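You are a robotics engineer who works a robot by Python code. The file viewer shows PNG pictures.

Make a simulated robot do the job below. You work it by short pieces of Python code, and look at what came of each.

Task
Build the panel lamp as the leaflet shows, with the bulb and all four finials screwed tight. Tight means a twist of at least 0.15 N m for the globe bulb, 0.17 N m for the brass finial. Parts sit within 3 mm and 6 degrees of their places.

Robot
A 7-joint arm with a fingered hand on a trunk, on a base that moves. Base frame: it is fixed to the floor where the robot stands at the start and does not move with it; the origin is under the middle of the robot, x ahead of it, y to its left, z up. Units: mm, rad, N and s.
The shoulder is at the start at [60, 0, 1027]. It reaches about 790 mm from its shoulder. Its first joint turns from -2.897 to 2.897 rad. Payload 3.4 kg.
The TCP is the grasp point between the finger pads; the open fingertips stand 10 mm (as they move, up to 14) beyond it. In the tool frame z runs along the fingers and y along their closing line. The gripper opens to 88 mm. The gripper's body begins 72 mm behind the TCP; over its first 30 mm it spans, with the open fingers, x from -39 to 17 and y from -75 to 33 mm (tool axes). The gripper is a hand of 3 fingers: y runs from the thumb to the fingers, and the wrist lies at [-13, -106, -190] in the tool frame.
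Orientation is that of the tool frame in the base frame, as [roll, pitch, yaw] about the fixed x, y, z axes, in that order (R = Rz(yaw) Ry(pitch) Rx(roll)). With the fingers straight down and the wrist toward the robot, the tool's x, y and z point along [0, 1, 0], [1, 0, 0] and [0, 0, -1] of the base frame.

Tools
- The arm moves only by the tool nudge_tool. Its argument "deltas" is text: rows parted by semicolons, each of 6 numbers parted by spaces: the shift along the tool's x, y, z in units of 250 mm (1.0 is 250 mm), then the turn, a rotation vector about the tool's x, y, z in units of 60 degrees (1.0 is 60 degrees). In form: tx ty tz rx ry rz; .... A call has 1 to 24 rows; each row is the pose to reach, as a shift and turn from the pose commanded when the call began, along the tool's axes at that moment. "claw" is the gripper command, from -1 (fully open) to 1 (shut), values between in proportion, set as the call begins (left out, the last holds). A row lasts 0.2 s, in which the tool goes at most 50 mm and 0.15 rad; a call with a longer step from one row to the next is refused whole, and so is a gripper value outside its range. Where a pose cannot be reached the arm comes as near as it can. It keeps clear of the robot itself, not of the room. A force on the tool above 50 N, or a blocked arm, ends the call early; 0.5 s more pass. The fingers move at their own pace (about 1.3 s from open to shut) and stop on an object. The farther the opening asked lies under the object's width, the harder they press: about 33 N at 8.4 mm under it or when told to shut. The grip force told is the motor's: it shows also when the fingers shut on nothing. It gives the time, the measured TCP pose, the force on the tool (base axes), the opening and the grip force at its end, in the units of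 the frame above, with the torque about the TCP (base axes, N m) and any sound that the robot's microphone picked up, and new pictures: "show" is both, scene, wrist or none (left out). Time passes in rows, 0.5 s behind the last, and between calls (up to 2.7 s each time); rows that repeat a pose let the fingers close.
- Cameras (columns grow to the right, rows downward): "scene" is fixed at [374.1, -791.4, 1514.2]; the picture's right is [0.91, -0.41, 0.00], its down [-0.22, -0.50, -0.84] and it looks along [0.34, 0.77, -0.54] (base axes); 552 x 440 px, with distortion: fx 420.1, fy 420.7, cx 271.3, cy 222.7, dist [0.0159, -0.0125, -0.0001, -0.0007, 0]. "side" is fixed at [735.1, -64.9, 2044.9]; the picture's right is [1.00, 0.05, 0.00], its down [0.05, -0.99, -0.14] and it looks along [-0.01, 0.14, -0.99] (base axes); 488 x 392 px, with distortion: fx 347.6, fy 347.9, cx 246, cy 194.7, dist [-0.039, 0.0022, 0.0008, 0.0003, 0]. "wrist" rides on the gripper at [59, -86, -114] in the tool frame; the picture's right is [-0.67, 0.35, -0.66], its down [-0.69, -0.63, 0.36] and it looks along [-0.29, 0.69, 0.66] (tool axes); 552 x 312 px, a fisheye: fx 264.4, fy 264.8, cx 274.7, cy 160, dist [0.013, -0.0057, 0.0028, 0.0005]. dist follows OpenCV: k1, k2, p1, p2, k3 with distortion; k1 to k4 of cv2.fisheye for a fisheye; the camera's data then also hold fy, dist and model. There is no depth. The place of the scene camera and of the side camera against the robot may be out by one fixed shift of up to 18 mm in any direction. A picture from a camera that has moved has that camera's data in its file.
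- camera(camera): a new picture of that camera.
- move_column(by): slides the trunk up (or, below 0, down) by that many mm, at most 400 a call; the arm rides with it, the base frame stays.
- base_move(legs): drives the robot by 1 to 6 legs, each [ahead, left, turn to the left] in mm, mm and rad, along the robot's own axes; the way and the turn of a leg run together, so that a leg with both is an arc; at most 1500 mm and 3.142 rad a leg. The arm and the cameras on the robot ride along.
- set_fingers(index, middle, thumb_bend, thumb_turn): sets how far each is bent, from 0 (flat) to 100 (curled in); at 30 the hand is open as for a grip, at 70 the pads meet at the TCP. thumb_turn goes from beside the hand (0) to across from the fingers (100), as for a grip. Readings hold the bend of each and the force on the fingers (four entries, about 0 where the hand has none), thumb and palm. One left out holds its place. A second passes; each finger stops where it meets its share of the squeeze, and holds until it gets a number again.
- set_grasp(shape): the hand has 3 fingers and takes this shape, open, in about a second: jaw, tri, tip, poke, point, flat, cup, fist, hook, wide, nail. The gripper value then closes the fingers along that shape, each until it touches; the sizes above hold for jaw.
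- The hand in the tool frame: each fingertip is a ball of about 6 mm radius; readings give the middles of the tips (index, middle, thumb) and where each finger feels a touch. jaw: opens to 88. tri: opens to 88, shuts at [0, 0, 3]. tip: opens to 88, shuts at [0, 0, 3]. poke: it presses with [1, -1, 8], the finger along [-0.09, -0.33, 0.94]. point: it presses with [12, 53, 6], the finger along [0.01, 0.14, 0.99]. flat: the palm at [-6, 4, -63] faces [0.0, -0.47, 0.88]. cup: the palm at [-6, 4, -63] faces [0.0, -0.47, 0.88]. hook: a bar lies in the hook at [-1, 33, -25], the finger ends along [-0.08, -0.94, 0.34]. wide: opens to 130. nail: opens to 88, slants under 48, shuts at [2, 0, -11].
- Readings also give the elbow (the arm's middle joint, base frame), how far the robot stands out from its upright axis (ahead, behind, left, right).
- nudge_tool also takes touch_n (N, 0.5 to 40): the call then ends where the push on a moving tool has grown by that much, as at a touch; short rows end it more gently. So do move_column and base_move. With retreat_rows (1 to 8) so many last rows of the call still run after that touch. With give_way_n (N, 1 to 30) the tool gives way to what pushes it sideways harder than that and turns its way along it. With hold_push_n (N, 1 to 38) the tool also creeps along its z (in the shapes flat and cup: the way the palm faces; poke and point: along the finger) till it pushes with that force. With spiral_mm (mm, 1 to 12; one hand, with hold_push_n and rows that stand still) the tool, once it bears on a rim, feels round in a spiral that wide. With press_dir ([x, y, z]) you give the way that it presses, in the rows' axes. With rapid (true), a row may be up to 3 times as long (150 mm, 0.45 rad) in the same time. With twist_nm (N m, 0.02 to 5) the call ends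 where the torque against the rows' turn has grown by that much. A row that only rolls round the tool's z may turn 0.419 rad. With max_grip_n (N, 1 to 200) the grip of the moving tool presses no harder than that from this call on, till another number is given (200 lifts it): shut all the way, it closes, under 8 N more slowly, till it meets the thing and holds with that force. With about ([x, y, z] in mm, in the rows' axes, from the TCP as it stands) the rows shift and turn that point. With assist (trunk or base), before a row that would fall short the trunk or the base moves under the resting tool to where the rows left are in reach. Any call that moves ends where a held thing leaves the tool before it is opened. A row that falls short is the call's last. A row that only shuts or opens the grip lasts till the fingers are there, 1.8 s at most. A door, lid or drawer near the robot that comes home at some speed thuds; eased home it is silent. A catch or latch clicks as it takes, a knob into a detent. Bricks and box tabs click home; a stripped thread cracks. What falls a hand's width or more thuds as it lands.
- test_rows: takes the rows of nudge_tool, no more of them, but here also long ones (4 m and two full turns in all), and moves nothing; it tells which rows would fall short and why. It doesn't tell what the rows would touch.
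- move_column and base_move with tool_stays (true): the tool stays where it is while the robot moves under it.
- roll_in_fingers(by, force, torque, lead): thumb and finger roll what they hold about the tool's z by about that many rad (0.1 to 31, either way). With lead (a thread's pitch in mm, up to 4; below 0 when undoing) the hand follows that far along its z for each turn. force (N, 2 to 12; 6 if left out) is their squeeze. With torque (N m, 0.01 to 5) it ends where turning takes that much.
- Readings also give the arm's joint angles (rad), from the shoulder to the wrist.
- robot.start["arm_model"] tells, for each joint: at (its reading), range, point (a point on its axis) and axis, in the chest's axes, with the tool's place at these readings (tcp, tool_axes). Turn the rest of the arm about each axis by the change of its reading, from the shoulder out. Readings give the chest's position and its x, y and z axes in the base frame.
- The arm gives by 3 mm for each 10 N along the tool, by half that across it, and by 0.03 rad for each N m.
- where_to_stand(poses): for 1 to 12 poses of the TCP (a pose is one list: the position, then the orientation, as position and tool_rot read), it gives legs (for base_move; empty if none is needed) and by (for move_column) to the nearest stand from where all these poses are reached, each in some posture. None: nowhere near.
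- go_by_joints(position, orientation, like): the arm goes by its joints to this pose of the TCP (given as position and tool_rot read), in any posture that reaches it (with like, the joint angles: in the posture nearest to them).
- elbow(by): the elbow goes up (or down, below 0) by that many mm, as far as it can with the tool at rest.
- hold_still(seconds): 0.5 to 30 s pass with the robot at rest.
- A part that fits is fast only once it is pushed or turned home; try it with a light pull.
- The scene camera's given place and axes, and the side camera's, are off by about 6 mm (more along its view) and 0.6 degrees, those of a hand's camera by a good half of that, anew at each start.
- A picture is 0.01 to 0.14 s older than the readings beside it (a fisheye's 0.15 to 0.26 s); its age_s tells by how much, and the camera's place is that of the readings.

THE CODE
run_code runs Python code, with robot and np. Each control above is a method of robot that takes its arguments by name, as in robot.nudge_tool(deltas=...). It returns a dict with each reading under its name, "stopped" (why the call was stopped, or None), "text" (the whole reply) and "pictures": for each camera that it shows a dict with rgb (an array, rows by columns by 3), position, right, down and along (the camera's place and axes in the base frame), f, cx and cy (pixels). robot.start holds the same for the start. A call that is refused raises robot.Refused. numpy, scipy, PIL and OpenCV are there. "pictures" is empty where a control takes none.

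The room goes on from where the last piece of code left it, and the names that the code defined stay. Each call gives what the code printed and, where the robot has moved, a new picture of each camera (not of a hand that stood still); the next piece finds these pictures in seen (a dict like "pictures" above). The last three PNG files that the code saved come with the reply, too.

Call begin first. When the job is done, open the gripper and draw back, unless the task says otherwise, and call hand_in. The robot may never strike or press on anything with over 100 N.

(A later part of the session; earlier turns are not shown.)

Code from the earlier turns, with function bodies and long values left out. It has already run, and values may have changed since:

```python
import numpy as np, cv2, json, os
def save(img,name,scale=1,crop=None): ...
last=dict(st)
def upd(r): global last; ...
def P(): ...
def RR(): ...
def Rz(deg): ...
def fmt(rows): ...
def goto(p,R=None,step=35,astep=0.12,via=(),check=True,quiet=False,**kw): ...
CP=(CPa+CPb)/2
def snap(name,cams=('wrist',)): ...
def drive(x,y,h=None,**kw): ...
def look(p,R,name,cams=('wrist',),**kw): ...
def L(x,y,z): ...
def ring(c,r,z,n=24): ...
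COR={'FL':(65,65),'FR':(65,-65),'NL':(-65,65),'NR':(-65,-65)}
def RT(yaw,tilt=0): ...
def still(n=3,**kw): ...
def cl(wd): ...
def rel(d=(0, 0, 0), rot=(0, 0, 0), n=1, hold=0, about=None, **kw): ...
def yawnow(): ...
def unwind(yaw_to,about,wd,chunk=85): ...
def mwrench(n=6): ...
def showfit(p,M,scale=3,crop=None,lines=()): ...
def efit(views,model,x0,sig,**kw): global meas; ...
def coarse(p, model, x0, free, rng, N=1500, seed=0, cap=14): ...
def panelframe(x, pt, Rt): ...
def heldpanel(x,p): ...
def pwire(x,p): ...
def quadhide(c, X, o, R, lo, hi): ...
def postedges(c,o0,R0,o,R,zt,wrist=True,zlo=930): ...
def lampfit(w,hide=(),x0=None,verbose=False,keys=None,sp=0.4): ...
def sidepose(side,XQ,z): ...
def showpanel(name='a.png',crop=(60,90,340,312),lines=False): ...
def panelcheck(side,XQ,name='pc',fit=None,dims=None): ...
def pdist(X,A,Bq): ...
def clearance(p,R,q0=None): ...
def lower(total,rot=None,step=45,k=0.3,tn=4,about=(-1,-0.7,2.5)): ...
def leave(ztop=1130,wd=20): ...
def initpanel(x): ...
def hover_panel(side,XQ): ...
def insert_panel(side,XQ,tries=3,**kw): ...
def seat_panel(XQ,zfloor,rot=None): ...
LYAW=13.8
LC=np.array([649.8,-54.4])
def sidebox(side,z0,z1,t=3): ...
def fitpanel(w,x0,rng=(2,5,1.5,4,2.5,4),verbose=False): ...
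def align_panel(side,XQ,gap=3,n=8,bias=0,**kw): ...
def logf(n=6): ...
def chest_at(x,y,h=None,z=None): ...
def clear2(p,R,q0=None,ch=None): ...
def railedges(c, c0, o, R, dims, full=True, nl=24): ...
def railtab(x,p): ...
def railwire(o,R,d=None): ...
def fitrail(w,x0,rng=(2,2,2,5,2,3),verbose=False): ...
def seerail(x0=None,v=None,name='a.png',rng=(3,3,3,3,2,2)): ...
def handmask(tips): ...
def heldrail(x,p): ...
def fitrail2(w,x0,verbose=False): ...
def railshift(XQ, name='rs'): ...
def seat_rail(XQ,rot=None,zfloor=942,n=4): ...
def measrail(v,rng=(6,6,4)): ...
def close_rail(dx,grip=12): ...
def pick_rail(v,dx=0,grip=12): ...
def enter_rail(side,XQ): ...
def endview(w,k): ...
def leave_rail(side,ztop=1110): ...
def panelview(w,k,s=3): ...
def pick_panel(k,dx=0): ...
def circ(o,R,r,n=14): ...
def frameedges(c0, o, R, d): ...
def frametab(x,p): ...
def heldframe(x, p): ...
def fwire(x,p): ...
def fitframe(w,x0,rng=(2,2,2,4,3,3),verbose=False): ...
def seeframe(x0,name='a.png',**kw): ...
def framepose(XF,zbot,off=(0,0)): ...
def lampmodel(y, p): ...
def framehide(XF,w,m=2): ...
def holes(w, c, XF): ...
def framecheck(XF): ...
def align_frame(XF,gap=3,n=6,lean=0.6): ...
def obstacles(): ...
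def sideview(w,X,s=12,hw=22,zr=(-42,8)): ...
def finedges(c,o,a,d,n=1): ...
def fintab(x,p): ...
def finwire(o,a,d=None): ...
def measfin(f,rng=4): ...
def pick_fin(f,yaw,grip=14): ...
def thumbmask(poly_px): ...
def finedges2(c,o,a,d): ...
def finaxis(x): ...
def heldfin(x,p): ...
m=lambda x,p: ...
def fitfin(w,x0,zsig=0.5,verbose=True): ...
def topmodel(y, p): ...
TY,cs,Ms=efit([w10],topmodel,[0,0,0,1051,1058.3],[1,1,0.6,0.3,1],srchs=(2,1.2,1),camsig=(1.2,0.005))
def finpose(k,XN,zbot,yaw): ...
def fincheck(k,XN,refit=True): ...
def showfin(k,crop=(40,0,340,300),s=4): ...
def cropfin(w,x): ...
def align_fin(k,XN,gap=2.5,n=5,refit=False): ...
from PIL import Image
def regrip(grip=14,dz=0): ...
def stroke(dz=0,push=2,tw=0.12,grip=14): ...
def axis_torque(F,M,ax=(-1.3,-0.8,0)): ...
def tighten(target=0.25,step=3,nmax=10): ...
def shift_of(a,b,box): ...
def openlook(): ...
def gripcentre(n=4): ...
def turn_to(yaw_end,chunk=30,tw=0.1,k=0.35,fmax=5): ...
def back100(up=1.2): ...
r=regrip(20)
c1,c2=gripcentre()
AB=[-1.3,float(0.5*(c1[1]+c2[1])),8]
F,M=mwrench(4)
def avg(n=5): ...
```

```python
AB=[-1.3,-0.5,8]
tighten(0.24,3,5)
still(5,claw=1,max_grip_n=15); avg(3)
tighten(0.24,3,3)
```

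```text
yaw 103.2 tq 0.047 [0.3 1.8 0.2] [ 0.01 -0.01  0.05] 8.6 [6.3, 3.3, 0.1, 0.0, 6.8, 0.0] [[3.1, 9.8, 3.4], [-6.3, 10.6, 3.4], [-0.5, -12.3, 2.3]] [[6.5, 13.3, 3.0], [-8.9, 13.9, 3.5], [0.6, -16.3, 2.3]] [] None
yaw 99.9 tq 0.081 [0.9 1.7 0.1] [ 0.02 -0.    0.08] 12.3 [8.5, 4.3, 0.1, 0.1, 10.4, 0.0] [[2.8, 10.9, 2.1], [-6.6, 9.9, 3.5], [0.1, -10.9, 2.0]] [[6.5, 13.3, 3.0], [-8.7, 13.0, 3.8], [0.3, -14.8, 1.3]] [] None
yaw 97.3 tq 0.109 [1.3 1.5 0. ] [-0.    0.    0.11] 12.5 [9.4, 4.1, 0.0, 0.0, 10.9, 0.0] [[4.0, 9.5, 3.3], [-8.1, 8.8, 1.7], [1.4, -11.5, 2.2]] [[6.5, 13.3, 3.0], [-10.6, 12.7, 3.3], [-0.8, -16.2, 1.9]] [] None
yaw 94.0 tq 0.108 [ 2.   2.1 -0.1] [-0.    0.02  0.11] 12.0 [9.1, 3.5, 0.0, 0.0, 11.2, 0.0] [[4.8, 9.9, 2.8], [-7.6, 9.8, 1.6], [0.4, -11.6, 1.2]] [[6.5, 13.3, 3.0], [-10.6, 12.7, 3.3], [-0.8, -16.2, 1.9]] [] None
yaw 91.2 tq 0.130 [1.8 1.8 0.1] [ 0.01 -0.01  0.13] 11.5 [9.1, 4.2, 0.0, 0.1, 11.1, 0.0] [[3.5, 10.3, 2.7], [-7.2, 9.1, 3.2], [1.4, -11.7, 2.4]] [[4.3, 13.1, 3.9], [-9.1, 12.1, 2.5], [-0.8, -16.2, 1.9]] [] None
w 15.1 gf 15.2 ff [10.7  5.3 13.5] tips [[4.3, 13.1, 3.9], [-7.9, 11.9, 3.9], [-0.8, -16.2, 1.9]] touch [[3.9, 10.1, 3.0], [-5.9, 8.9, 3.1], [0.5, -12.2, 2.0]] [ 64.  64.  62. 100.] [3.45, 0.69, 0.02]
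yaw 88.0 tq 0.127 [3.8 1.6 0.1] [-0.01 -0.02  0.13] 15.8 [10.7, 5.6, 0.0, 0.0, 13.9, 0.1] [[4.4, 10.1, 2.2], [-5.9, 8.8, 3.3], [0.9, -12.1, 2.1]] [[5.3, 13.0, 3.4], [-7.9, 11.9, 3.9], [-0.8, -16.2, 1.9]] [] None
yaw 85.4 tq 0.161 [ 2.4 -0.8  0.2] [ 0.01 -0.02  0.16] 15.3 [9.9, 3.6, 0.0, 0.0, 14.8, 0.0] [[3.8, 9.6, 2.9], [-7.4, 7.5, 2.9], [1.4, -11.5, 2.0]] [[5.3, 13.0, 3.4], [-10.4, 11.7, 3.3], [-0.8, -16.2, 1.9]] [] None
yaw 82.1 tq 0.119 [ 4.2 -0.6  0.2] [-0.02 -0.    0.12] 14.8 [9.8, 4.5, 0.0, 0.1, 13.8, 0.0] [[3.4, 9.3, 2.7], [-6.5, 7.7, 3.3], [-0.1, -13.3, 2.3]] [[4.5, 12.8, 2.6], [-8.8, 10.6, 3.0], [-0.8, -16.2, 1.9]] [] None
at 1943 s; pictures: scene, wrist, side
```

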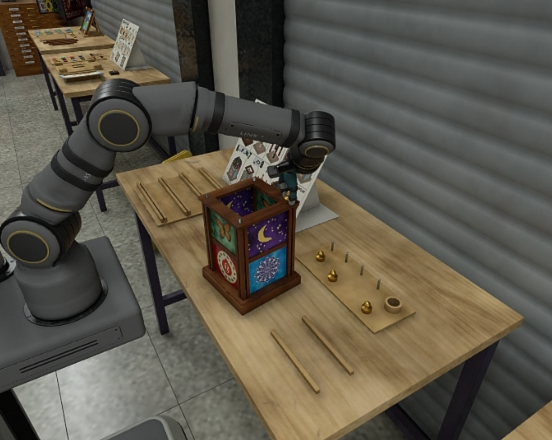

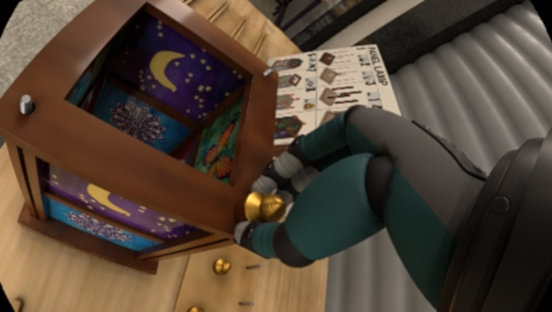

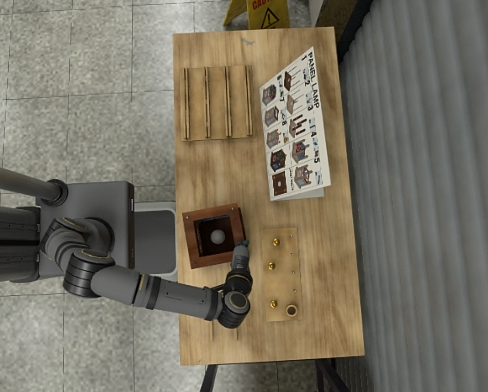

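```python
still(4,claw=cl(36)); rel([0,0,25],n=3)
print(unwind(118,[-1.3,0,8],36), P())
r=upd(robot.set_grasp(shape='tri')); print(r['fingertips'],r['bend'],r['grip_width'])
for wd in (40,30,20):
    still(6,claw=cl(wd)); avg(3)
w=snap('tri'); Image.fromarray(w['rgb'][90:300,170:420]).resize((1000,840),Image.LANCZOS).save('a.png')
r=upd(robot.set_grasp(shape='tip')); print(r['fingertips'],r['bend'],r['grip_width'])
for wd in (40,30,20):
    still(6,claw=cl(wd)); avg(3)
w=snap('tip'); Image.fromarray(w['rgb'][90:300,170:420]).resize((1000,840),Image.LANCZOS).save('b.png')
```

```text
t=1947 pos [728.0, -100.2, 1087.9] F [-0.5, 0.2, 0.1] M [0.0, -0.01, 0.04] w 35.9 gf 0.2 stop=None  
t=1950 pos [727.9, -102.6, 1087.2] F [0.0, -0.3, -0.7] M [-0.02, -0.01, 0.05] w 35.9 gf 0.0 stop=None  
False [ 727.9 -102.6 1087.2]
[[6.3, 49.0, 2.7], [-8.1, 48.4, 4.1], [-0.8, -49.9, 1.4]] [32.0, 30.0, 33.0, 97.0] 81.4
w 40.1 gf 0.1 ff [0.1 0.1 0.1] tips [[6.8, 24.5, 2.5], [-7.3, 25.7, 3.7], [0.3, -27.1, 2.1]] touch [[nan, nan, nan], [nan, nan, nan], [nan, nan, nan]] [ 52.  52.  50. 100.] [-0.03, -0.02, -0.03]
w 29.5 gf 0.0 ff [0. 0. 0.] tips [[7.5, 21.1, 4.3], [-8.2, 21.4, 3.5], [0.3, -21.5, 1.6]] touch [[nan, nan, nan], [nan, nan, nan], [nan, nan, nan]] [ 56.  56.  56. 100.] [-0.14, -0.23, 0.08]
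w 18.2 gf 0.0 ff [0.  0.  0.1] tips [[6.4, 16.1, 4.0], [-7.6, 16.4, 3.9], [0.6, -17.5, 2.8]] touch [[nan, nan, nan], [nan, nan, nan], [nan, nan, nan]] [ 60.  60.  62. 100.] [-0.11, -0.29, 0.29]
[[0.9, 49.3, 1.3], [-7.7, -2.5, -36.2], [-0.3, -48.9, 1.8]] [31.0, 91.0, 35.0, 98.0] 77.4
w 39.8 gf 0.0 ff [0. 0. 0.] tips [[0.1, 26.2, 3.0], [-7.7, -2.5, -39.7], [-0.5, -26.9, 1.8]] touch [[nan, nan, nan], [nan, nan, nan], [nan, nan, nan]] [ 52.  93.  52. 100.] [-0.15, 0.02, 0.1]
w 28.1 gf 0.0 ff [0.  0.1 0. ] tips [[-0.2, 20.2, 3.2], [-7.8, -2.5, -39.8], [-0.3, -22.1, 3.5]] touch [[nan, nan, nan], [nan, nan, nan], [nan, nan, nan]] [ 56.  93.  57. 100.] [0.36, -0.05, 0.39]
w 22.5 gf 0.1 ff [0.  0.  0.1] tips [[-0.3, 16.8, 3.2], [-7.4, -2.7, -39.3], [-0.4, -16.8, 2.3]] touch [[nan, nan, nan], [nan, nan, nan], [nan, nan, nan]] [ 61.  93.  60. 100.] [-0.01, 0.35, 0.08]
at 1973 s; pictures: scene, wrist, side, a.png, b.png
```

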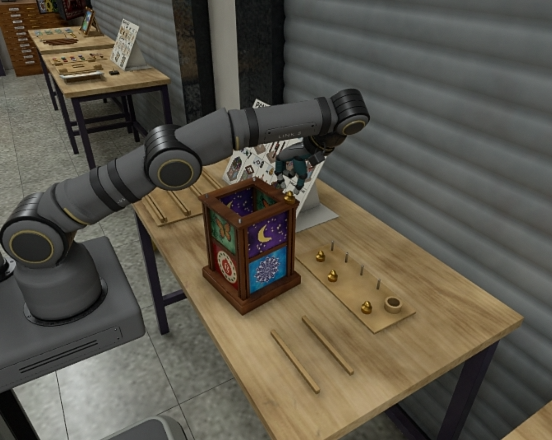

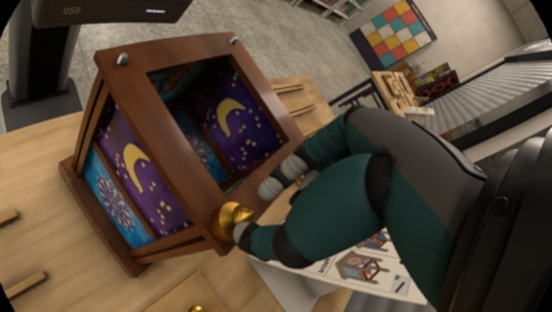

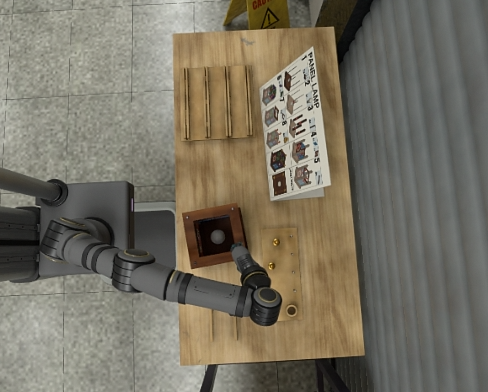

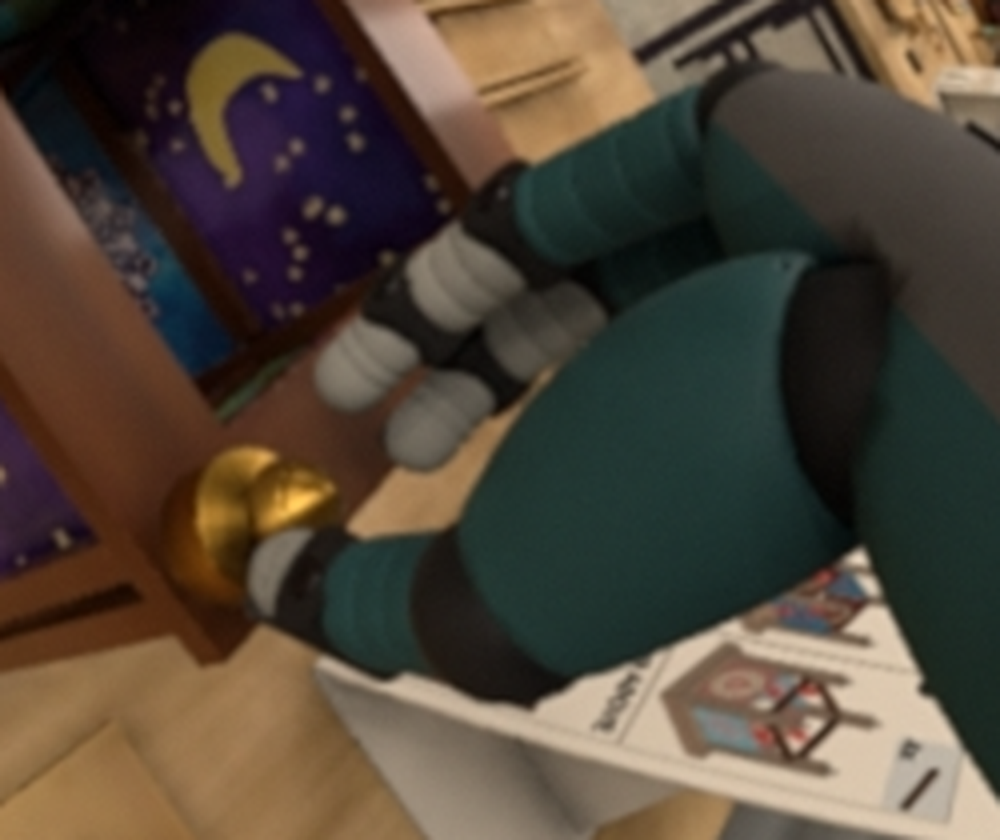

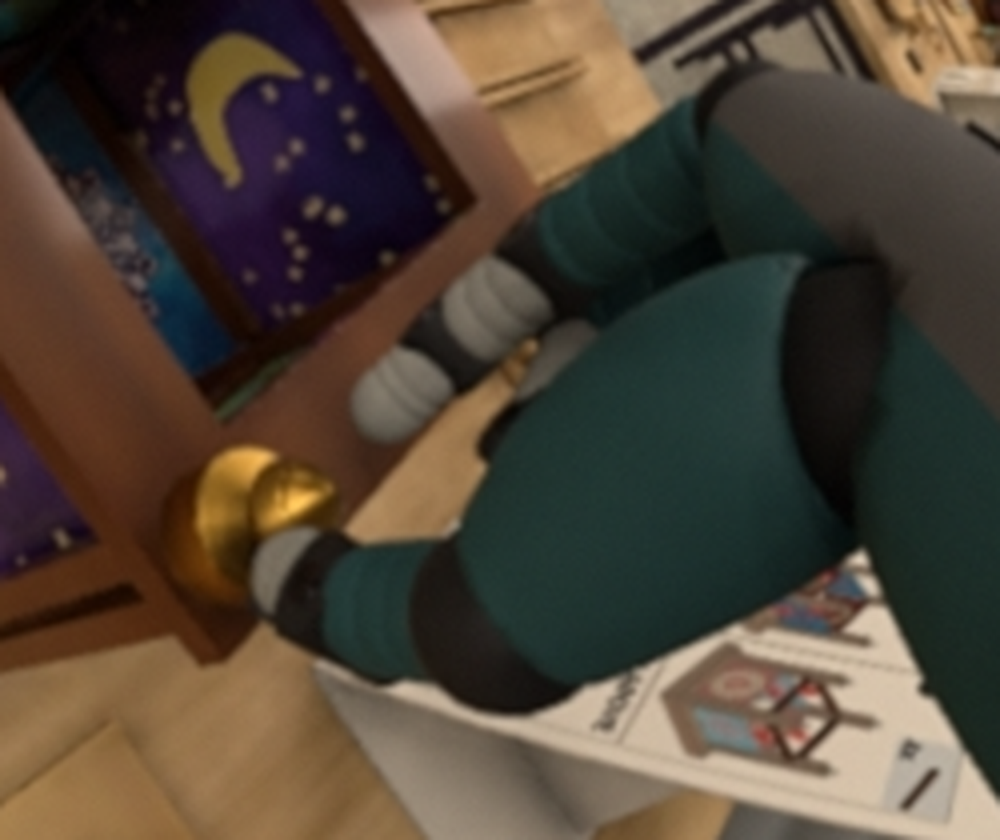

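```python
still(5,claw=cl(34))
r=rel([0,0,-18],n=4,touch_n=2,hold=2)
w=snap('nc')
x,M1=fitfin(w,np.array([-1.3,-0.8,18,1.5,0.5]),zsig=0.3,verbose=True); print(x)
X2,e,rv=fincheck('FR',x,refit=False); showfin('FR',crop=(150,140,330,290),s=6)
print(RR().T@e)
```

```text
t=1975 pos [727.7, -101.9, 1069.4] F [0.2, 0.5, -0.2] M [0.01, -0.02, 0.03] w 35.6 gf 0.1 stop=None [0.15, 0.17, -0.35] 
fit [-1.07 -1.1  17.74  1.32  2.53] +- [0.31 0.54 0.64 1.32 1.06] n 46 med 0.12 px
[-1.07 -1.1  17.74  1.32  2.53]
XN [-1.07 -1.1  17.74  1.32  2.53] cam [ 0.66 -0.88 -0.83] n 178 | need [-0.29 -0.29  6.79] turn [-1.25 -1.52  0.  ]
[ 0.16  0.24 -6.8 ]
at 1975 s; pictures: scene, wrist, side, a.png
```

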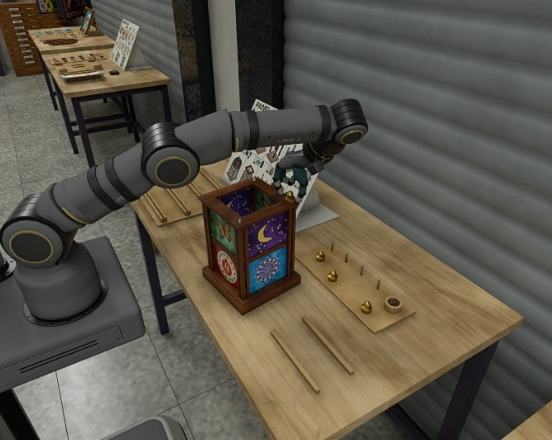

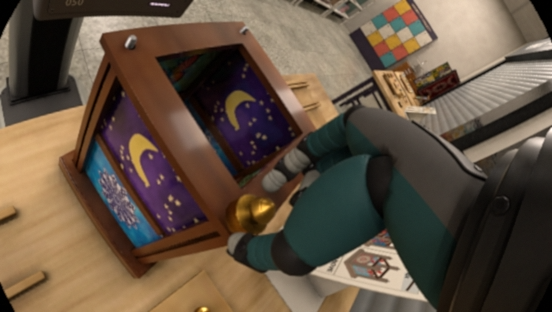

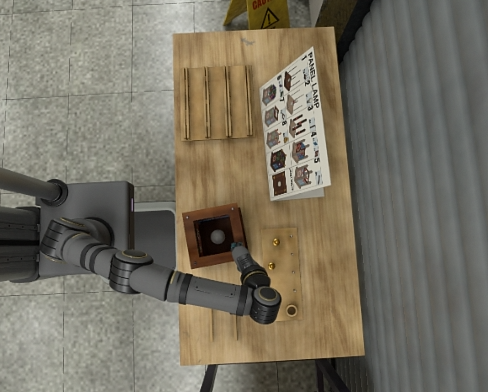

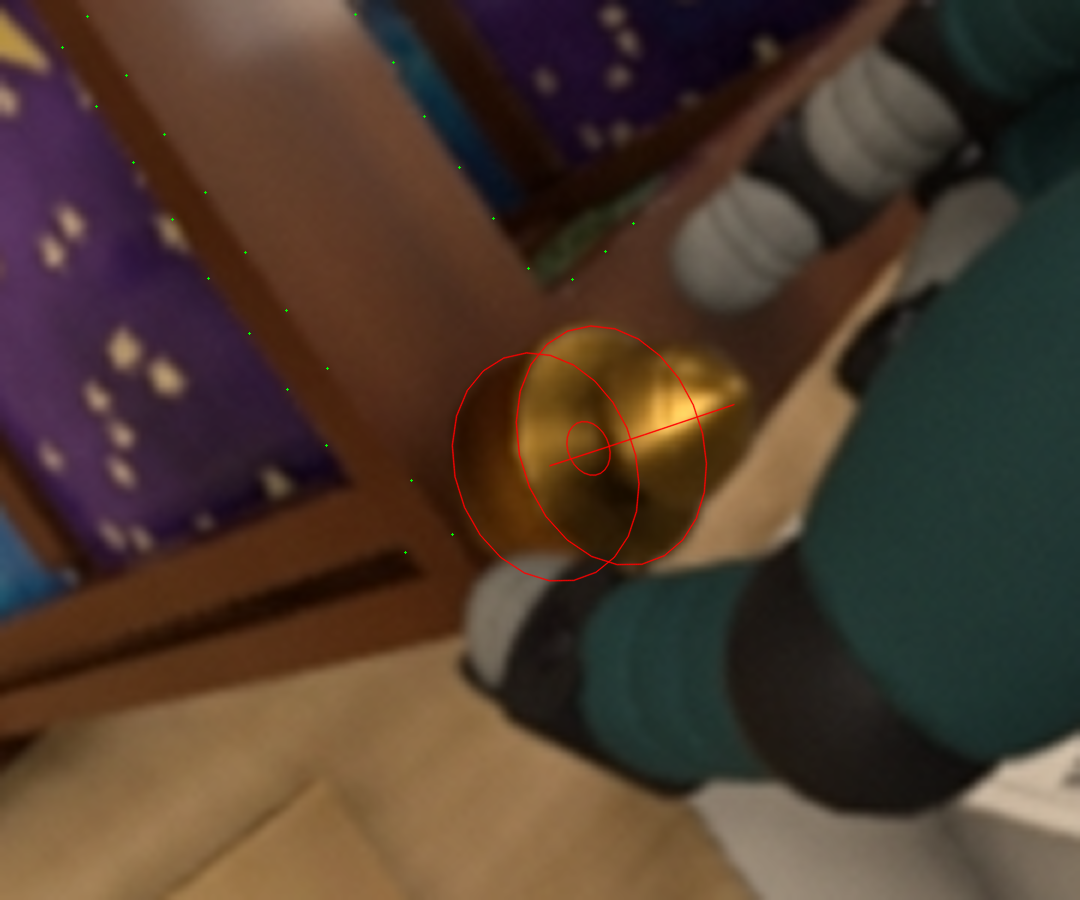

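```python
rel(RR()@np.array([-0.9,-0.7,0]),hold=2)
r=rel([0,0,-10],n=16,touch_n=1.2); print(r['finger forces'],r.get('touch'))
r=rel([0,0,0.9],hold=3); print(r['finger forces'],r.get('touch'))
for g in (8,16):
    still(10 if g==8 else 5,claw=1,max_grip_n=g); avg(3)
```

```text
t=1976 pos [729.6, -101.9, 1069.9] F [0.7, 1.0, -0.6] M [-0.03, 0.01, 0.0] w 35.6 gf 0.1 stop=None [-0.41, 0.04, -0.23] 
t=1980 pos [726.8, -101.3, 1060.7] F [-0.4, -0.7, 2.2] M [0.07, -0.02, -0.01] w 35.4 gf 0.1 stop=stopped in row 16: the force on the tool changed by as much as was asked; the commanded pose now lies on the row's line, as far along as the tool got  ["stopped in row 16: the force on the tool changed by as much as was asked; the commanded pose now lies on the row's line, as far along as the tool got"]
[1.1, 0.0, 0.1, 0.0, 0.0, 0.0] [[3.1, 23.9, 10.6], None, None]
t=1981 pos [728.4, -100.7, 1061.6] F [0.2, 0.4, -0.1] M [0.02, -0.01, 0.0] w 35.4 gf 0.1 stop=None [-0.22, -0.46, 0.22] 
[0.0, 0.0, 0.0, 0.0, 0.1, 0.0] None
w 15.0 gf 3.7 ff [3.5 0.  3.8] tips [[-0.5, 13.2, 2.6], [-7.3, -2.8, -45.8], [1.2, -13.2, 1.8]] touch [[0.2, 12.3, 3.0], [nan, nan, nan], [0.3, -12.0, 4.2]] [ 63.  98.  62. 100.] [-1.26, -0.12, 0.8]
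w 3.4 gf 15.8 ff [0.1 0.1 0.9] tips [[1.7, 0.4, 1.0], [-7.1, -2.7, -45.0], [-1.9, -1.5, 0.4]] touch [[nan, nan, nan], [nan, nan, nan], [nan, nan, nan]] [ 72.    96.67  72.33 100.  ] [-2.06, -1.35, -0.36]
at 1989 s; pictures: scene, wrist, side
```

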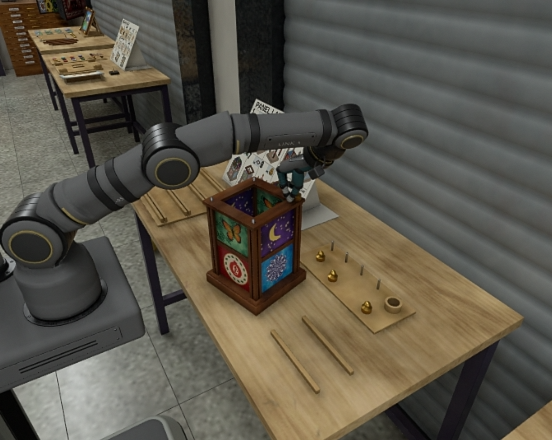

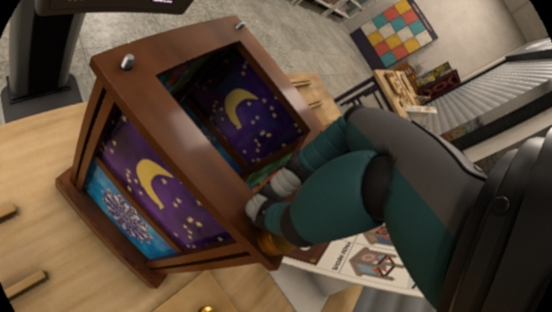

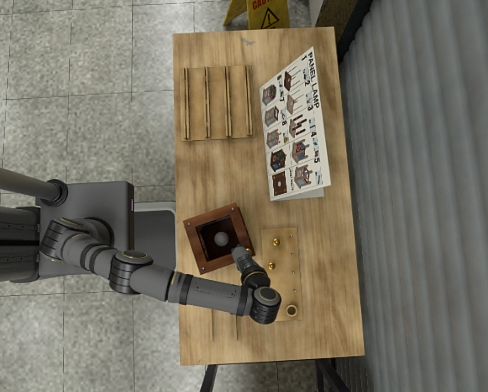

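```python
rel(RR()@np.array([2.0,0,0])+[0,0,1],hold=2)
r=rel([0,0,45],n=6,touch_n=3)
r=upd(robot.set_grasp(shape='jaw')); print(r['fingertips'])
still(5,claw=cl(36),max_grip_n=14)
print(TY,LC,LYAW)
```

```text
t=1989 pos [726.8, -104.2, 1062.8] F [-1.9, -1.4, 0.5] M [0.0, 0.02, -0.01] w 0.2 gf 16.0 stop=stopped in row 1: the held thing left the tool; the commanded pose is now the measured one  ['stopped in row 1: the held thing left the tool; the commanded pose is now the measured one']
t=1992 pos [726.7, -101.9, 1099.1] F [-0.1, 0.4, 0.9] M [-0.01, 0.0, 0.02] w 0.2 gf 16.1 stop=None  ['out of reach, approached as far as the arm can: row 6 (row 6: joint 6 at its end (1 is at the shoulder); short by 8.0 mm and 0.0 rad)']
[[4.2, 42.8, 4.5], [-9.1, 42.4, 3.7], [-0.6, -47.3, 2.0]]
[   0.58   -0.02    0.41 1051.09 1057.6 ] [649.8 -54.4] 13.8
at 1995 s; pictures: scene, wrist, side
```

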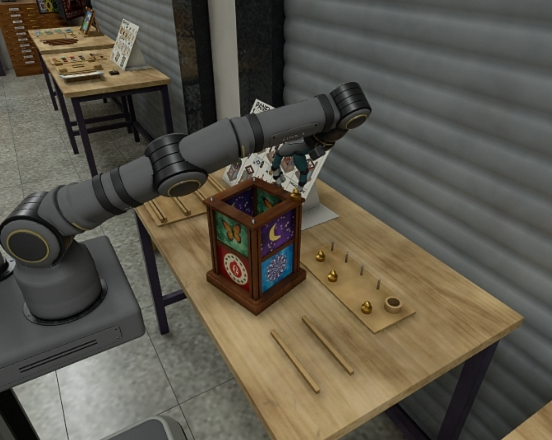

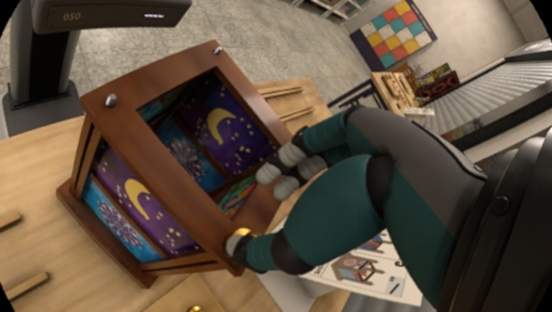

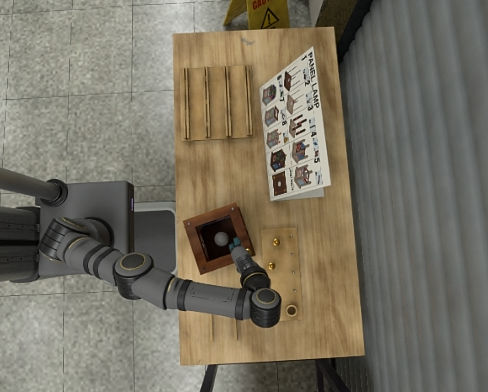

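```python
goto(P()+[-10,0,15],RT(85))
Rv=RT(20,25); w=look(L(-5,10,1260)-Rv@CP,Rv,'top2',via=[(P()+[-30,0,40],RT(50,10))])
DONE=['FR']
LC0,LYAW0=LC.copy(),LYAW
def lampfit(w,guess,rng=(8,8,4),verbose=True):
    # guess: centre x, y, yaw
    global LC,LYAW
    LC=np.array(guess[:2],float); LYAW=float(guess[2])
    w=dict(w); w['position0']=w['position'].copy(); w.pop('sel',None)
    def m(x,p):
        X,Tn=topmodel([0,0,0,TY[3],TY[4]],p); c=np.r_[LC,0]; Q=Rz(x[2])
        return (X-c)@Q.T+c+[x[0],x[1],x[3]],Tn@Q.T
    x=coarse(w,m,[0,0,0,0.],(0,1,2),rng,N=2500)
    x,cs,Ms=efit([w],m,x,[3,3,2,1.0],srchs=(2,1.2,1),verbose=verbose)
    LC=LC+x[:2]; LYAW=LYAW+x[2]; print('lamp',LC,LYAW,'dz',x[3])
    return w,Ms[0]
w2,M=lampfit(w,[657,-60,21],rng=(9,9,4))
w2,M=lampfit(w,[*LC,LYAW],rng=(2,2,1))
save(showfit(w2,M,3,lines=[ring(L(*COR[k],0),2.7,1058) for k in COR]),'a.png')
```

```text
t=1996 pos [716.0, -101.7, 1112.8] F [-0.2, -0.2, 0.6] M [-0.02, 0.03, 0.0] w 36.1 gf 0.0 stop=None err [-0.8  0.2 -1.4] 0.003
t=1999 pos [687.3, -87.9, 1127.5] F [1.5, 0.5, 1.2] M [0.0, 0.02, -0.03] w 36.1 gf 0.2 stop=None err [ 1.4 -0.6  2. ] 0.004
top2 [0.572, 0.333, 0.553, 1.4, -0.117, 1.251, -0.284]
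fit [ 4.08 -0.28  1.46  1.88] +- [0.05 0.05 0.04 0.11] n 180 med 0.10 px
lamp [661.08 -60.28] 22.45697946609807 dz 1.881557323336996
fit [ 0.   -0.    0.    1.88] +- [0.05 0.05 0.04 0.11] n 180 med 0.10 px
lamp [661.08 -60.28] 22.45767500205974 dz 1.8819838639665305
at 2000 s; pictures: scene, wrist, side, a.png
```

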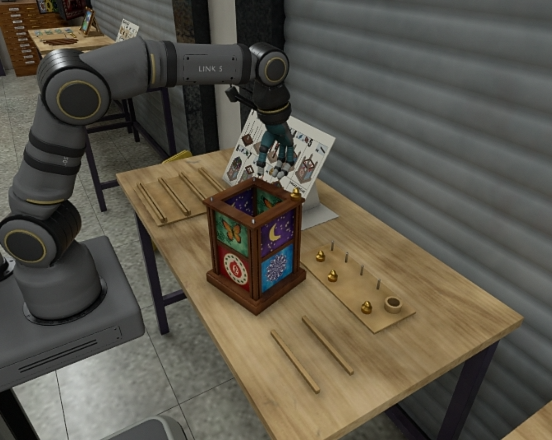

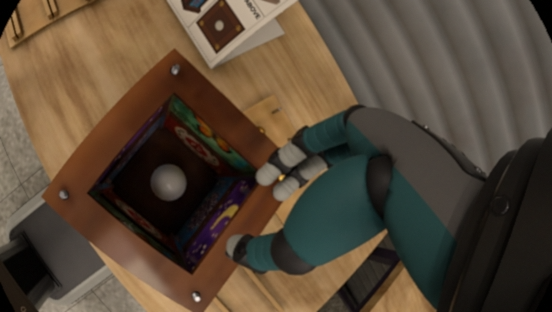

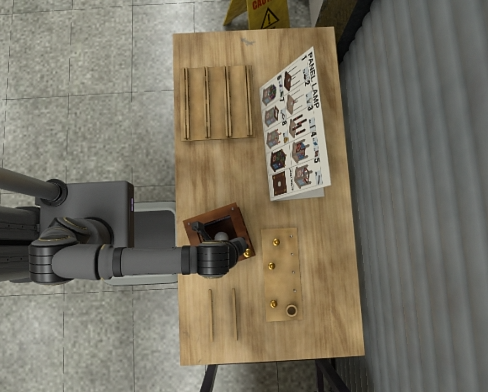

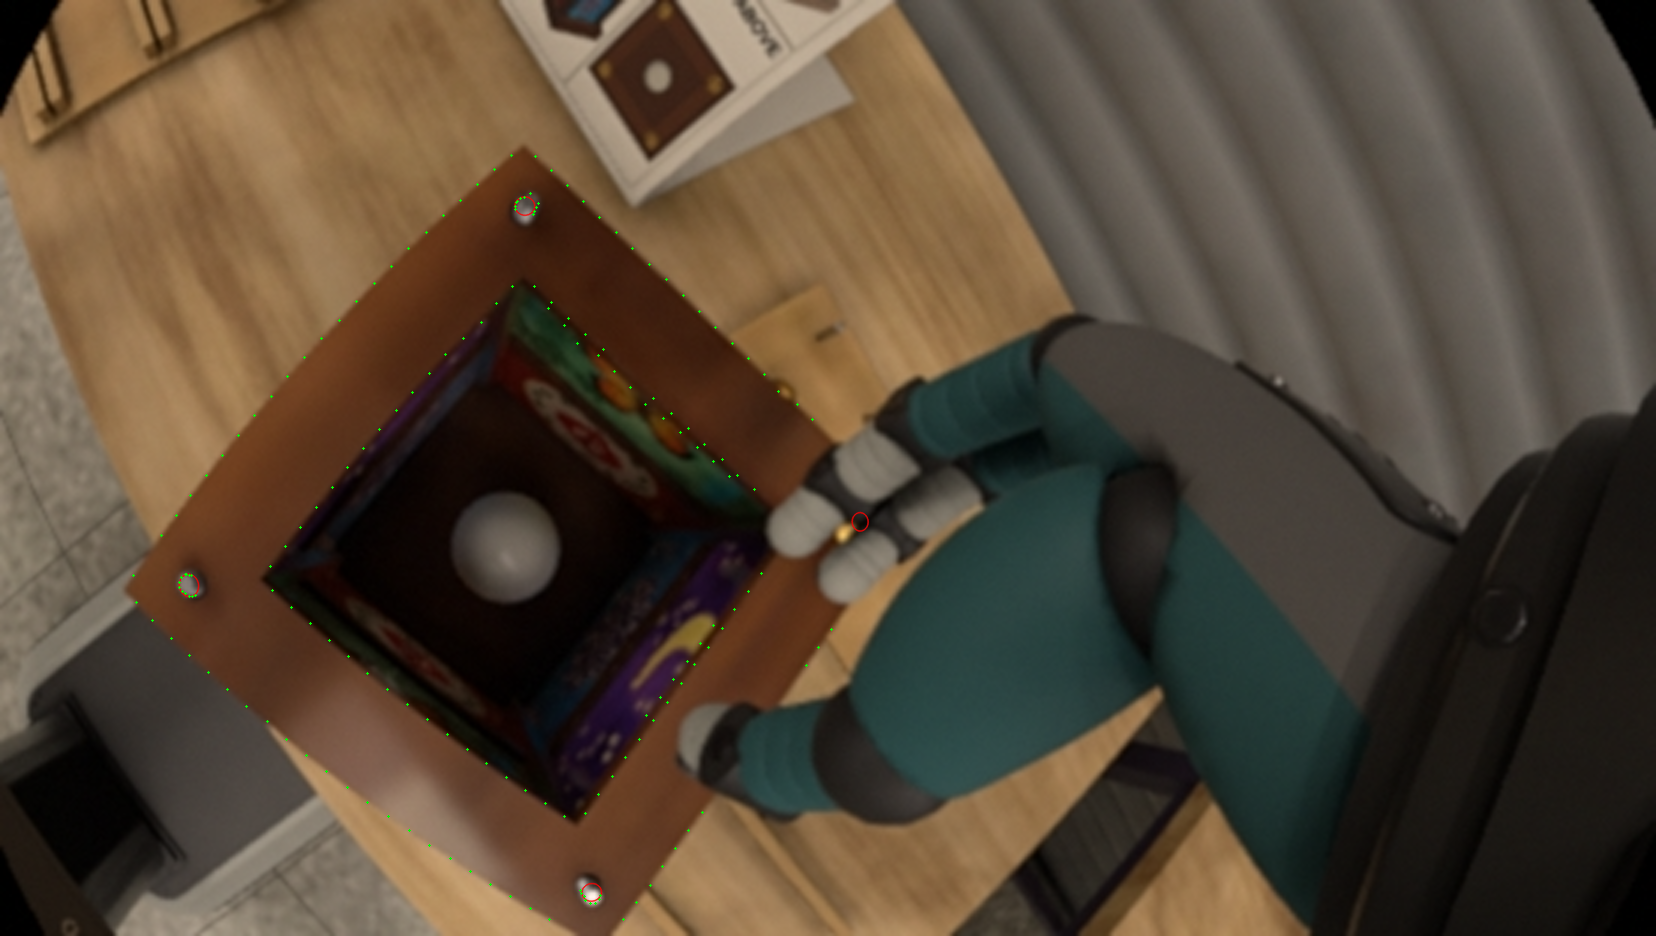

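```python
goto(np.r_[P()[:2],1135],RT(40,0))
drive(232,-118)
pF=L(*COR['FR'],0); print(pF)
goto(np.r_[pF[:2],1105]-RT(110)@[-1.5,0,0],RT(110),via=[(np.r_[pF[:2],1130],RT(70))])
print(last['joint angles'])
r=rel([0,0,-33],n=6,touch_n=2,hold=2)
upd(robot.hold_still(seconds=0.5))
def where_fin(k,z0,show=True):
    w=snap('nc')
    x,M1=fitfin(w,np.array([-1.5,-0.5,z0,1.5,0.5]),zsig=0.3,verbose=True)
    X2,e,rv=fincheck(k,x,refit=False)
    if show: showfin(k,crop=(150,140,330,290),s=6)
    # slide along the line of sight till the finial's foot is on the frame
    ray=x[:3]-CP; ray/=ray[2]; dz=(TY[4]-TY[3])-e[2]
    xf=x[:3]+ray*dz; print('finial in tool',xf,'left over',RR().T@e-ray*dz)
    return xf
xf=where_fin('FR',P()[2]-1052)
```

```text
t=2001 pos [687.5, -87.2, 1134.6] F [0.6, 0.1, -0.5] M [0.01, -0.02, 0.01] w 35.8 gf 0.1 stop=None err [ 0.5  0.4 -0.4] 0.001
base [227.3, -124.3, 0.108] t=2002 pos [718.0, -117.4, 1134.3] F [1.0, 0.1, -0.1] M [-0.02, 0.01, 0.0] w 35.8 gf 0.1 stop=None
[745.98 -95.52   0.  ]
t=2005 pos [744.9, -96.6, 1105.5] F [0.8, 0.5, -0.4] M [-0.02, 0.03, 0.02] w 35.8 gf 0.0 stop=None err [ 0.3 -0.6  0.5] 0.003
[0.583, 0.817, 0.714, 0.902, 0.127, 1.731, -1.81]
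t=2007 pos [744.9, -95.9, 1071.9] F [-0.3, -0.1, 0.3] M [0.01, 0.01, -0.01] w 35.8 gf 0.0 stop=None [0.25, -0.34, -0.04] 
fit [-1.8  -0.15 19.37  0.95  0.51] +- [0.33 0.47 0.6  1.35 1.27] n 48 med 0.10 px
XN [-1.8  -0.15 19.37  0.95  0.51] cam [ 0.74 -0.36 -1.24] n 194 | need [-1.01 -0.03  6.35] turn [ 1.18  0.11 -0.  ]
finial in tool [-1.87 -0.05 19.54] left over [ 1.01  0.2  -6.52]
at 2008 s; pictures: scene, wrist, side, a.png
```

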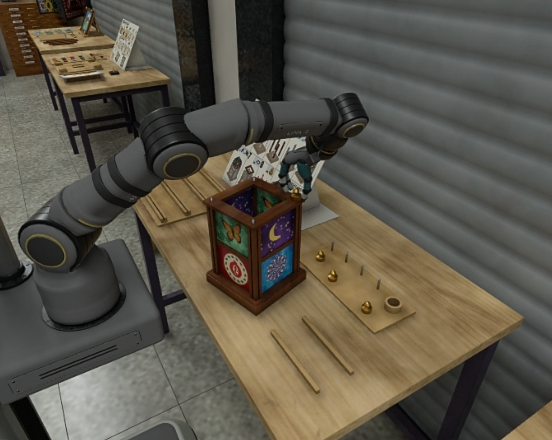

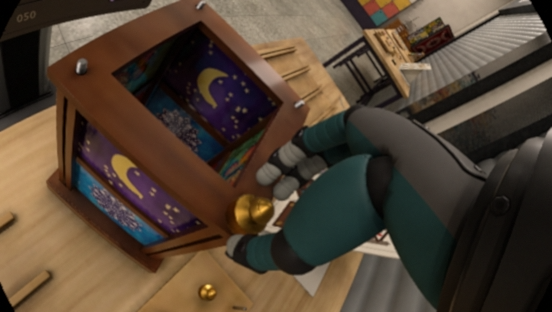

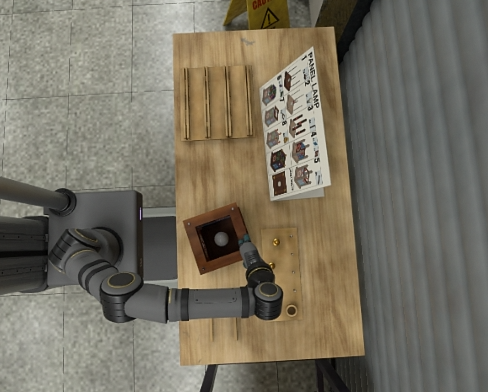

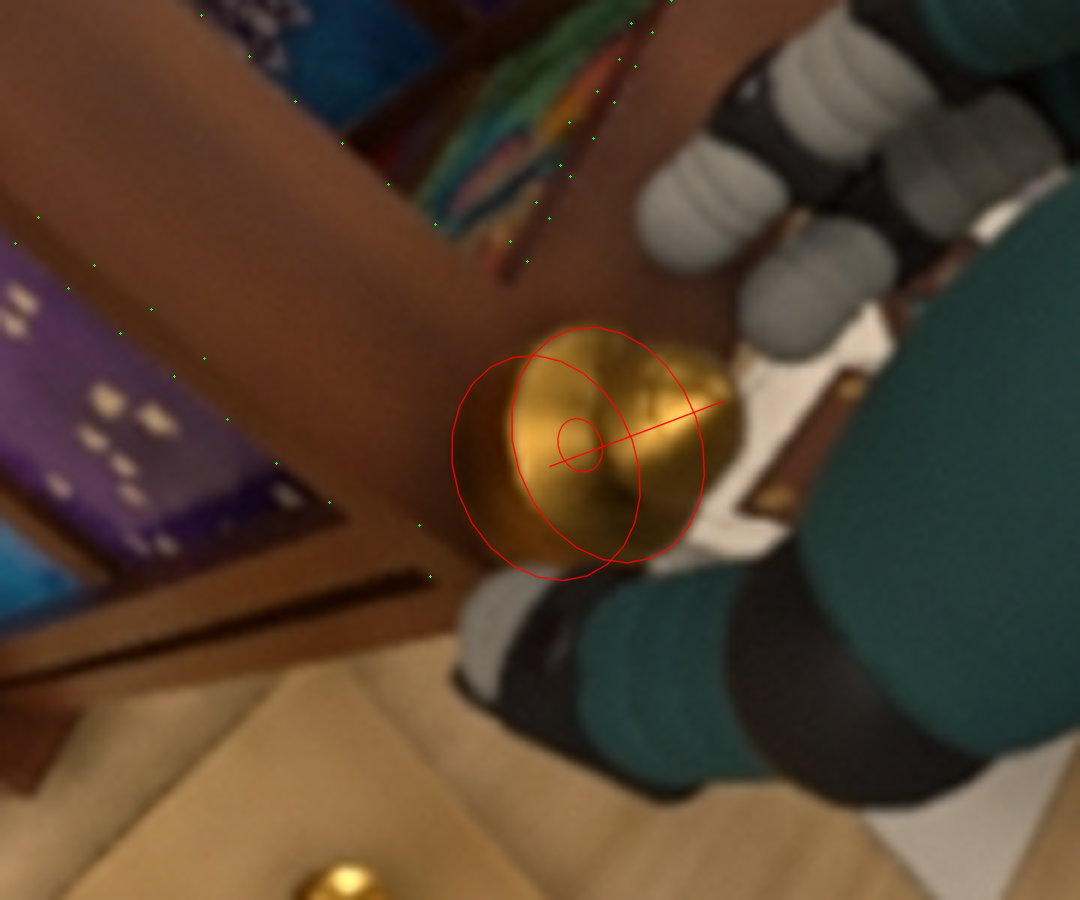

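```python
unwind(130,[-1.5,0,8],34)
r=rel([0,0,-12],n=18,touch_n=1.2); print(r['finger forces'],r.get('touch'),r['joint angles'])
r=rel([0,0,0.9],hold=3); print(r['finger forces'],r.get('touch'))
IM=[snap('g')['rgb']]
for g in (4,10,14,17):
    still(12 if g==4 else 5,claw=1,max_grip_n=g); avg(4); IM.append(snap('g')['rgb'])
    T=np.array(last['fingertips'])
    if T[0,1]<10 or T[1,1]<10 or T[2,1]>-12.5 or np.linalg.norm(last['mean force'])>4: break
def strip(IM,name='a.png',box=(228,165,308,255),s=5):
    x0,y0,x1,y1=box; Image.fromarray(np.hstack([i[y0:y1,x0:x1] for i in IM])).resize(((x1-x0)*len(IM)*s,(y1-y0)*s),Image.LANCZOS).save(name)
strip(IM)
```

```text
t=2010 pos [745.5, -95.4, 1071.7] F [-0.4, 0.3, 1.0] M [-0.03, 0.0, 0.03] w 34.0 gf 0.1 stop=None  
t=2014 pos [744.2, -94.9, 1062.3] F [0.2, -0.3, 0.7] M [0.03, 0.01, -0.01] w 34.6 gf 0.0 stop=stopped in row 17: the force on the tool changed by as much as was asked; the commanded pose now lies on the row's line, as far along as the tool got  ["stopped in row 17: the force on the tool changed by as much as was asked; the commanded pose now lies on the row's line, as far along as the tool got"]
[0.1, 1.1, 0.1, 0.0, 0.1, 0.0] [None, [-8.4, 21.9, 9.9], None] [0.452, 0.997, 0.698, 0.716, -0.021, 1.922, -2.089]
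t=2014 pos [745.6, -95.3, 1064.3] F [0.0, -0.3, -0.4] M [0.02, 0.01, 0.01] w 33.3 gf 0.1 stop=None [0.14, 0.16, -0.32] 
[0.0, 0.1, 0.0, 0.0, 0.0, 0.0] None
w 15.4 gf 4.1 ff [4.6 1.1 4. ] tips [[5.2, 13.2, 3.9], [-9.2, 13.0, 3.2], [-0.5, -16.5, 4.0]] touch [[4.1, 10.0, 3.6], [-7.1, 8.9, 2.8], [-0.2, -12.2, 3.0]] [ 63.  63.  61. 100.] [-1.67, 0.37, -0.42]
w 12.1 gf 7.2 ff [6.4 1.7 6.4] tips [[6.1, 10.6, 4.8], [-9.1, 11.5, 3.2], [-0.3, -15.7, 2.4]] touch [[5.9, 9.0, 4.1], [-7.0, 9.2, 2.7], [0.1, -11.9, 1.8]] [ 64.  65.  63. 100.] [-0.91, 1.4, 0.22]
w 13.1 gf 10.2 ff [8.2 2.7 9.1] tips [[4.3, 12.4, 4.0], [-9.1, 11.5, 3.2], [-0.7, -13.6, 1.9]] touch [[4.2, 10.2, 3.2], [-7.4, 9.4, 2.9], [0.2, -12.0, 2.2]] [ 64.  65.  63. 100.] [-0.49, 0.47, -0.13]
w 12.3 gf 12.2 ff [ 8.4  2.9 10.7] tips [[4.3, 12.4, 4.0], [-9.9, 12.2, 2.6], [-0.7, -13.6, 1.9]] touch [[5.0, 10.3, 3.8], [-7.7, 9.1, 2.9], [-0.0, -11.8, 2.2]] [ 64.  65.  63. 100.] [0.07, -0.18, -0.25]
at 2029 s; pictures: scene, wrist, side, a.png
```

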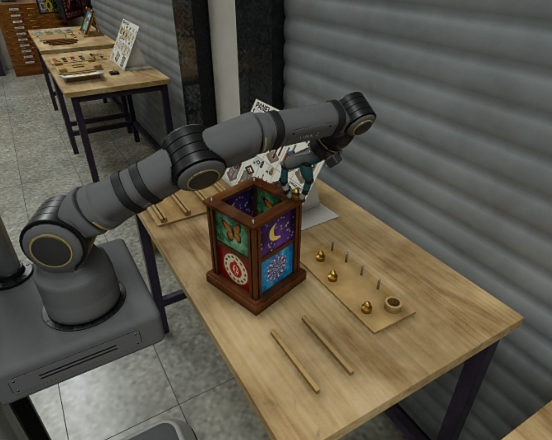

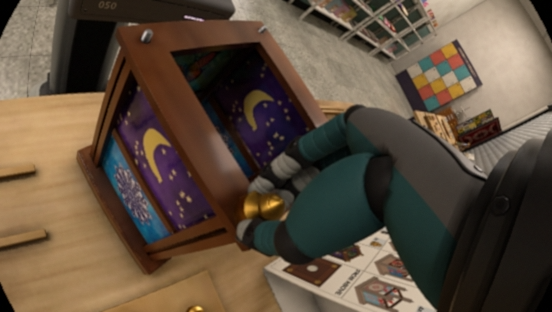

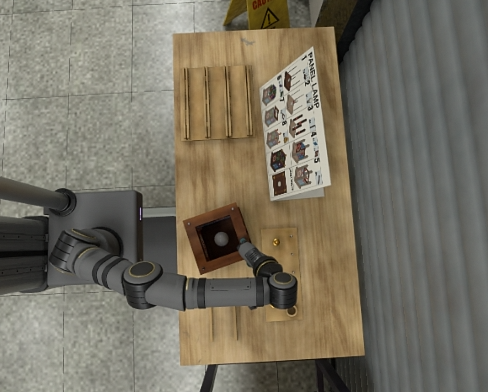

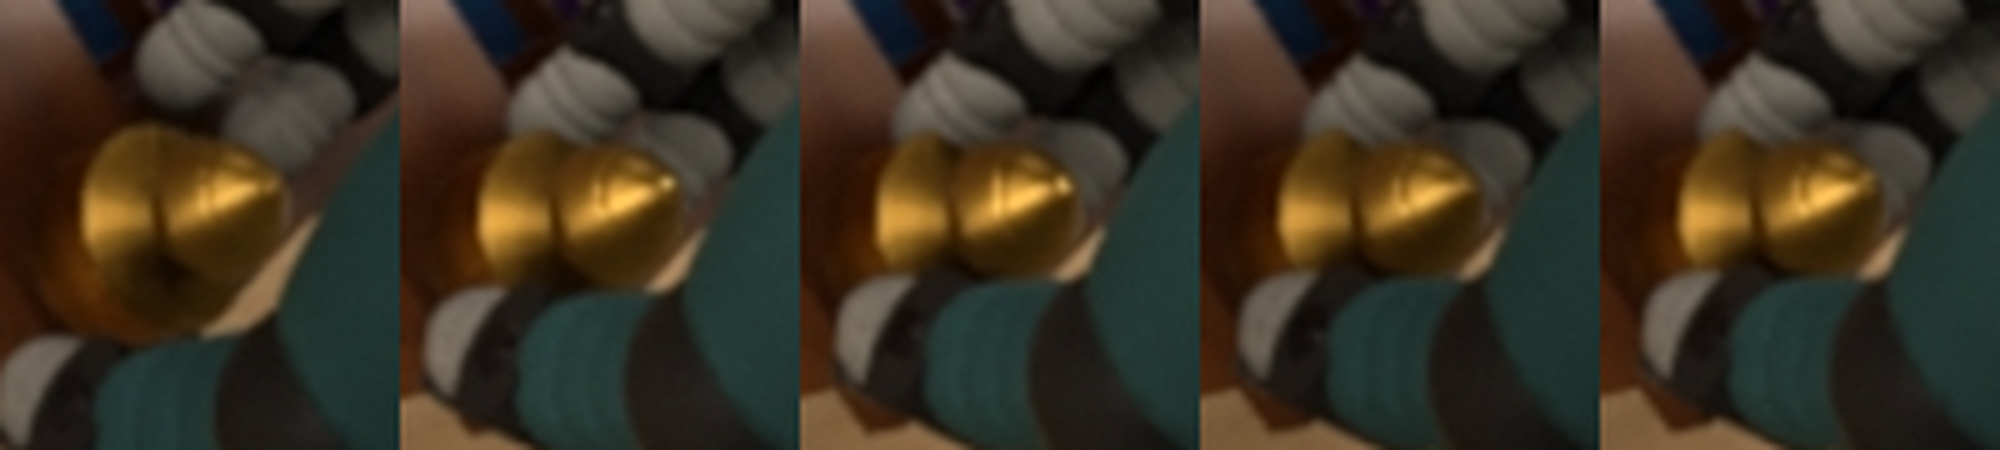

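```python
AB=[-1.5,-0.5,8]
def tighten(target=0.25,step=3,nmax=10,k=0.3,nav=6,quietstop=False):
    out=[]
    for i in range(nmax):
        F=np.array(last.get('mean force',[0,0,0])); d=np.clip(k*F,-0.8,0.8); d[2]=0
        R0=RR(); rows=[list(R0.T@d/250*j/2)+list(R0.T@np.array([0,0,-step])/60*j/2) for j in (1,2,2,2)]
        r=upd(robot.nudge_tool(deltas=fmt(rows),about=AB))
        F,M=mwrench(nav); t=axis_torque(F,M); out.append(t); ff=last['finger forces']
        print('yaw %.1f tq %.3f N %.0f'%(yawnow(),t,ff[0]+ff[1]+ff[4]),F.round(1),last['gripper_force'],[ff[0],ff[1],ff[4]],last.get('touch'),last['fingertips'],[l for l in r['text'].split('\n') if 'sound' in l or 'crack' in l],r['stopped'])
        if t>=target or r['stopped'] or np.linalg.norm(F)>6: break
    return out
tighten(0.23,5,7)
```

```text
yaw 125.2 tq 0.012 N 23 [-0.7 -0.3 -0. ] 11.4 [6.8, 3.9, 12.2] [[5.0, 9.1, 3.2], [-7.0, 9.8, 7.8], [-0.5, -11.6, 1.5]] [[6.5, 10.1, 4.2], [-9.2, 10.9, 3.5], [-0.2, -12.4, 1.3]] [] None
yaw 120.1 tq -0.028 N 24 [-0.6 -0.4  0.3] 11.9 [6.2, 5.3, 12.0] [[5.6, 8.9, 5.0], [-6.7, 10.1, 7.3], [-0.3, -12.0, 1.6]] [[5.1, 9.0, 4.6], [-9.2, 10.9, 3.5], [-1.0, -13.5, 2.1]] [] None
yaw 115.2 tq 0.028 N 30 [-4.1 -1.4 -0.1] 17.4 [10.8, 5.3, 14.2] [[4.6, 7.7, 5.5], [-6.0, 11.2, 8.6], [0.9, -10.8, 1.7]] [[5.4, 7.2, 3.5], [-9.0, 11.9, 3.7], [0.4, -10.6, 1.6]] [] None
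yaw 110.4 tq 0.071 N 30 [-4.5 -2.3  0.1] 17.8 [9.9, 5.2, 14.4] [[3.6, 8.2, 8.2], [-7.7, 11.2, 9.0], [1.2, -11.0, 0.5]] [[6.1, 7.1, 3.7], [-10.2, 12.0, 4.6], [0.9, -11.6, 1.4]] [] None
yaw 105.6 tq 0.037 N 5 [-8.8  3.5 -0.1] 17.1 [0.1, 4.9, 0.1] [None, [-8.0, 9.2, 7.7], None] [[1.3, 4.8, 3.7], [-10.1, 11.2, 4.0], [5.7, -1.7, -1.1]] [] None
at 2051 s; pictures: scene, wrist, side
```

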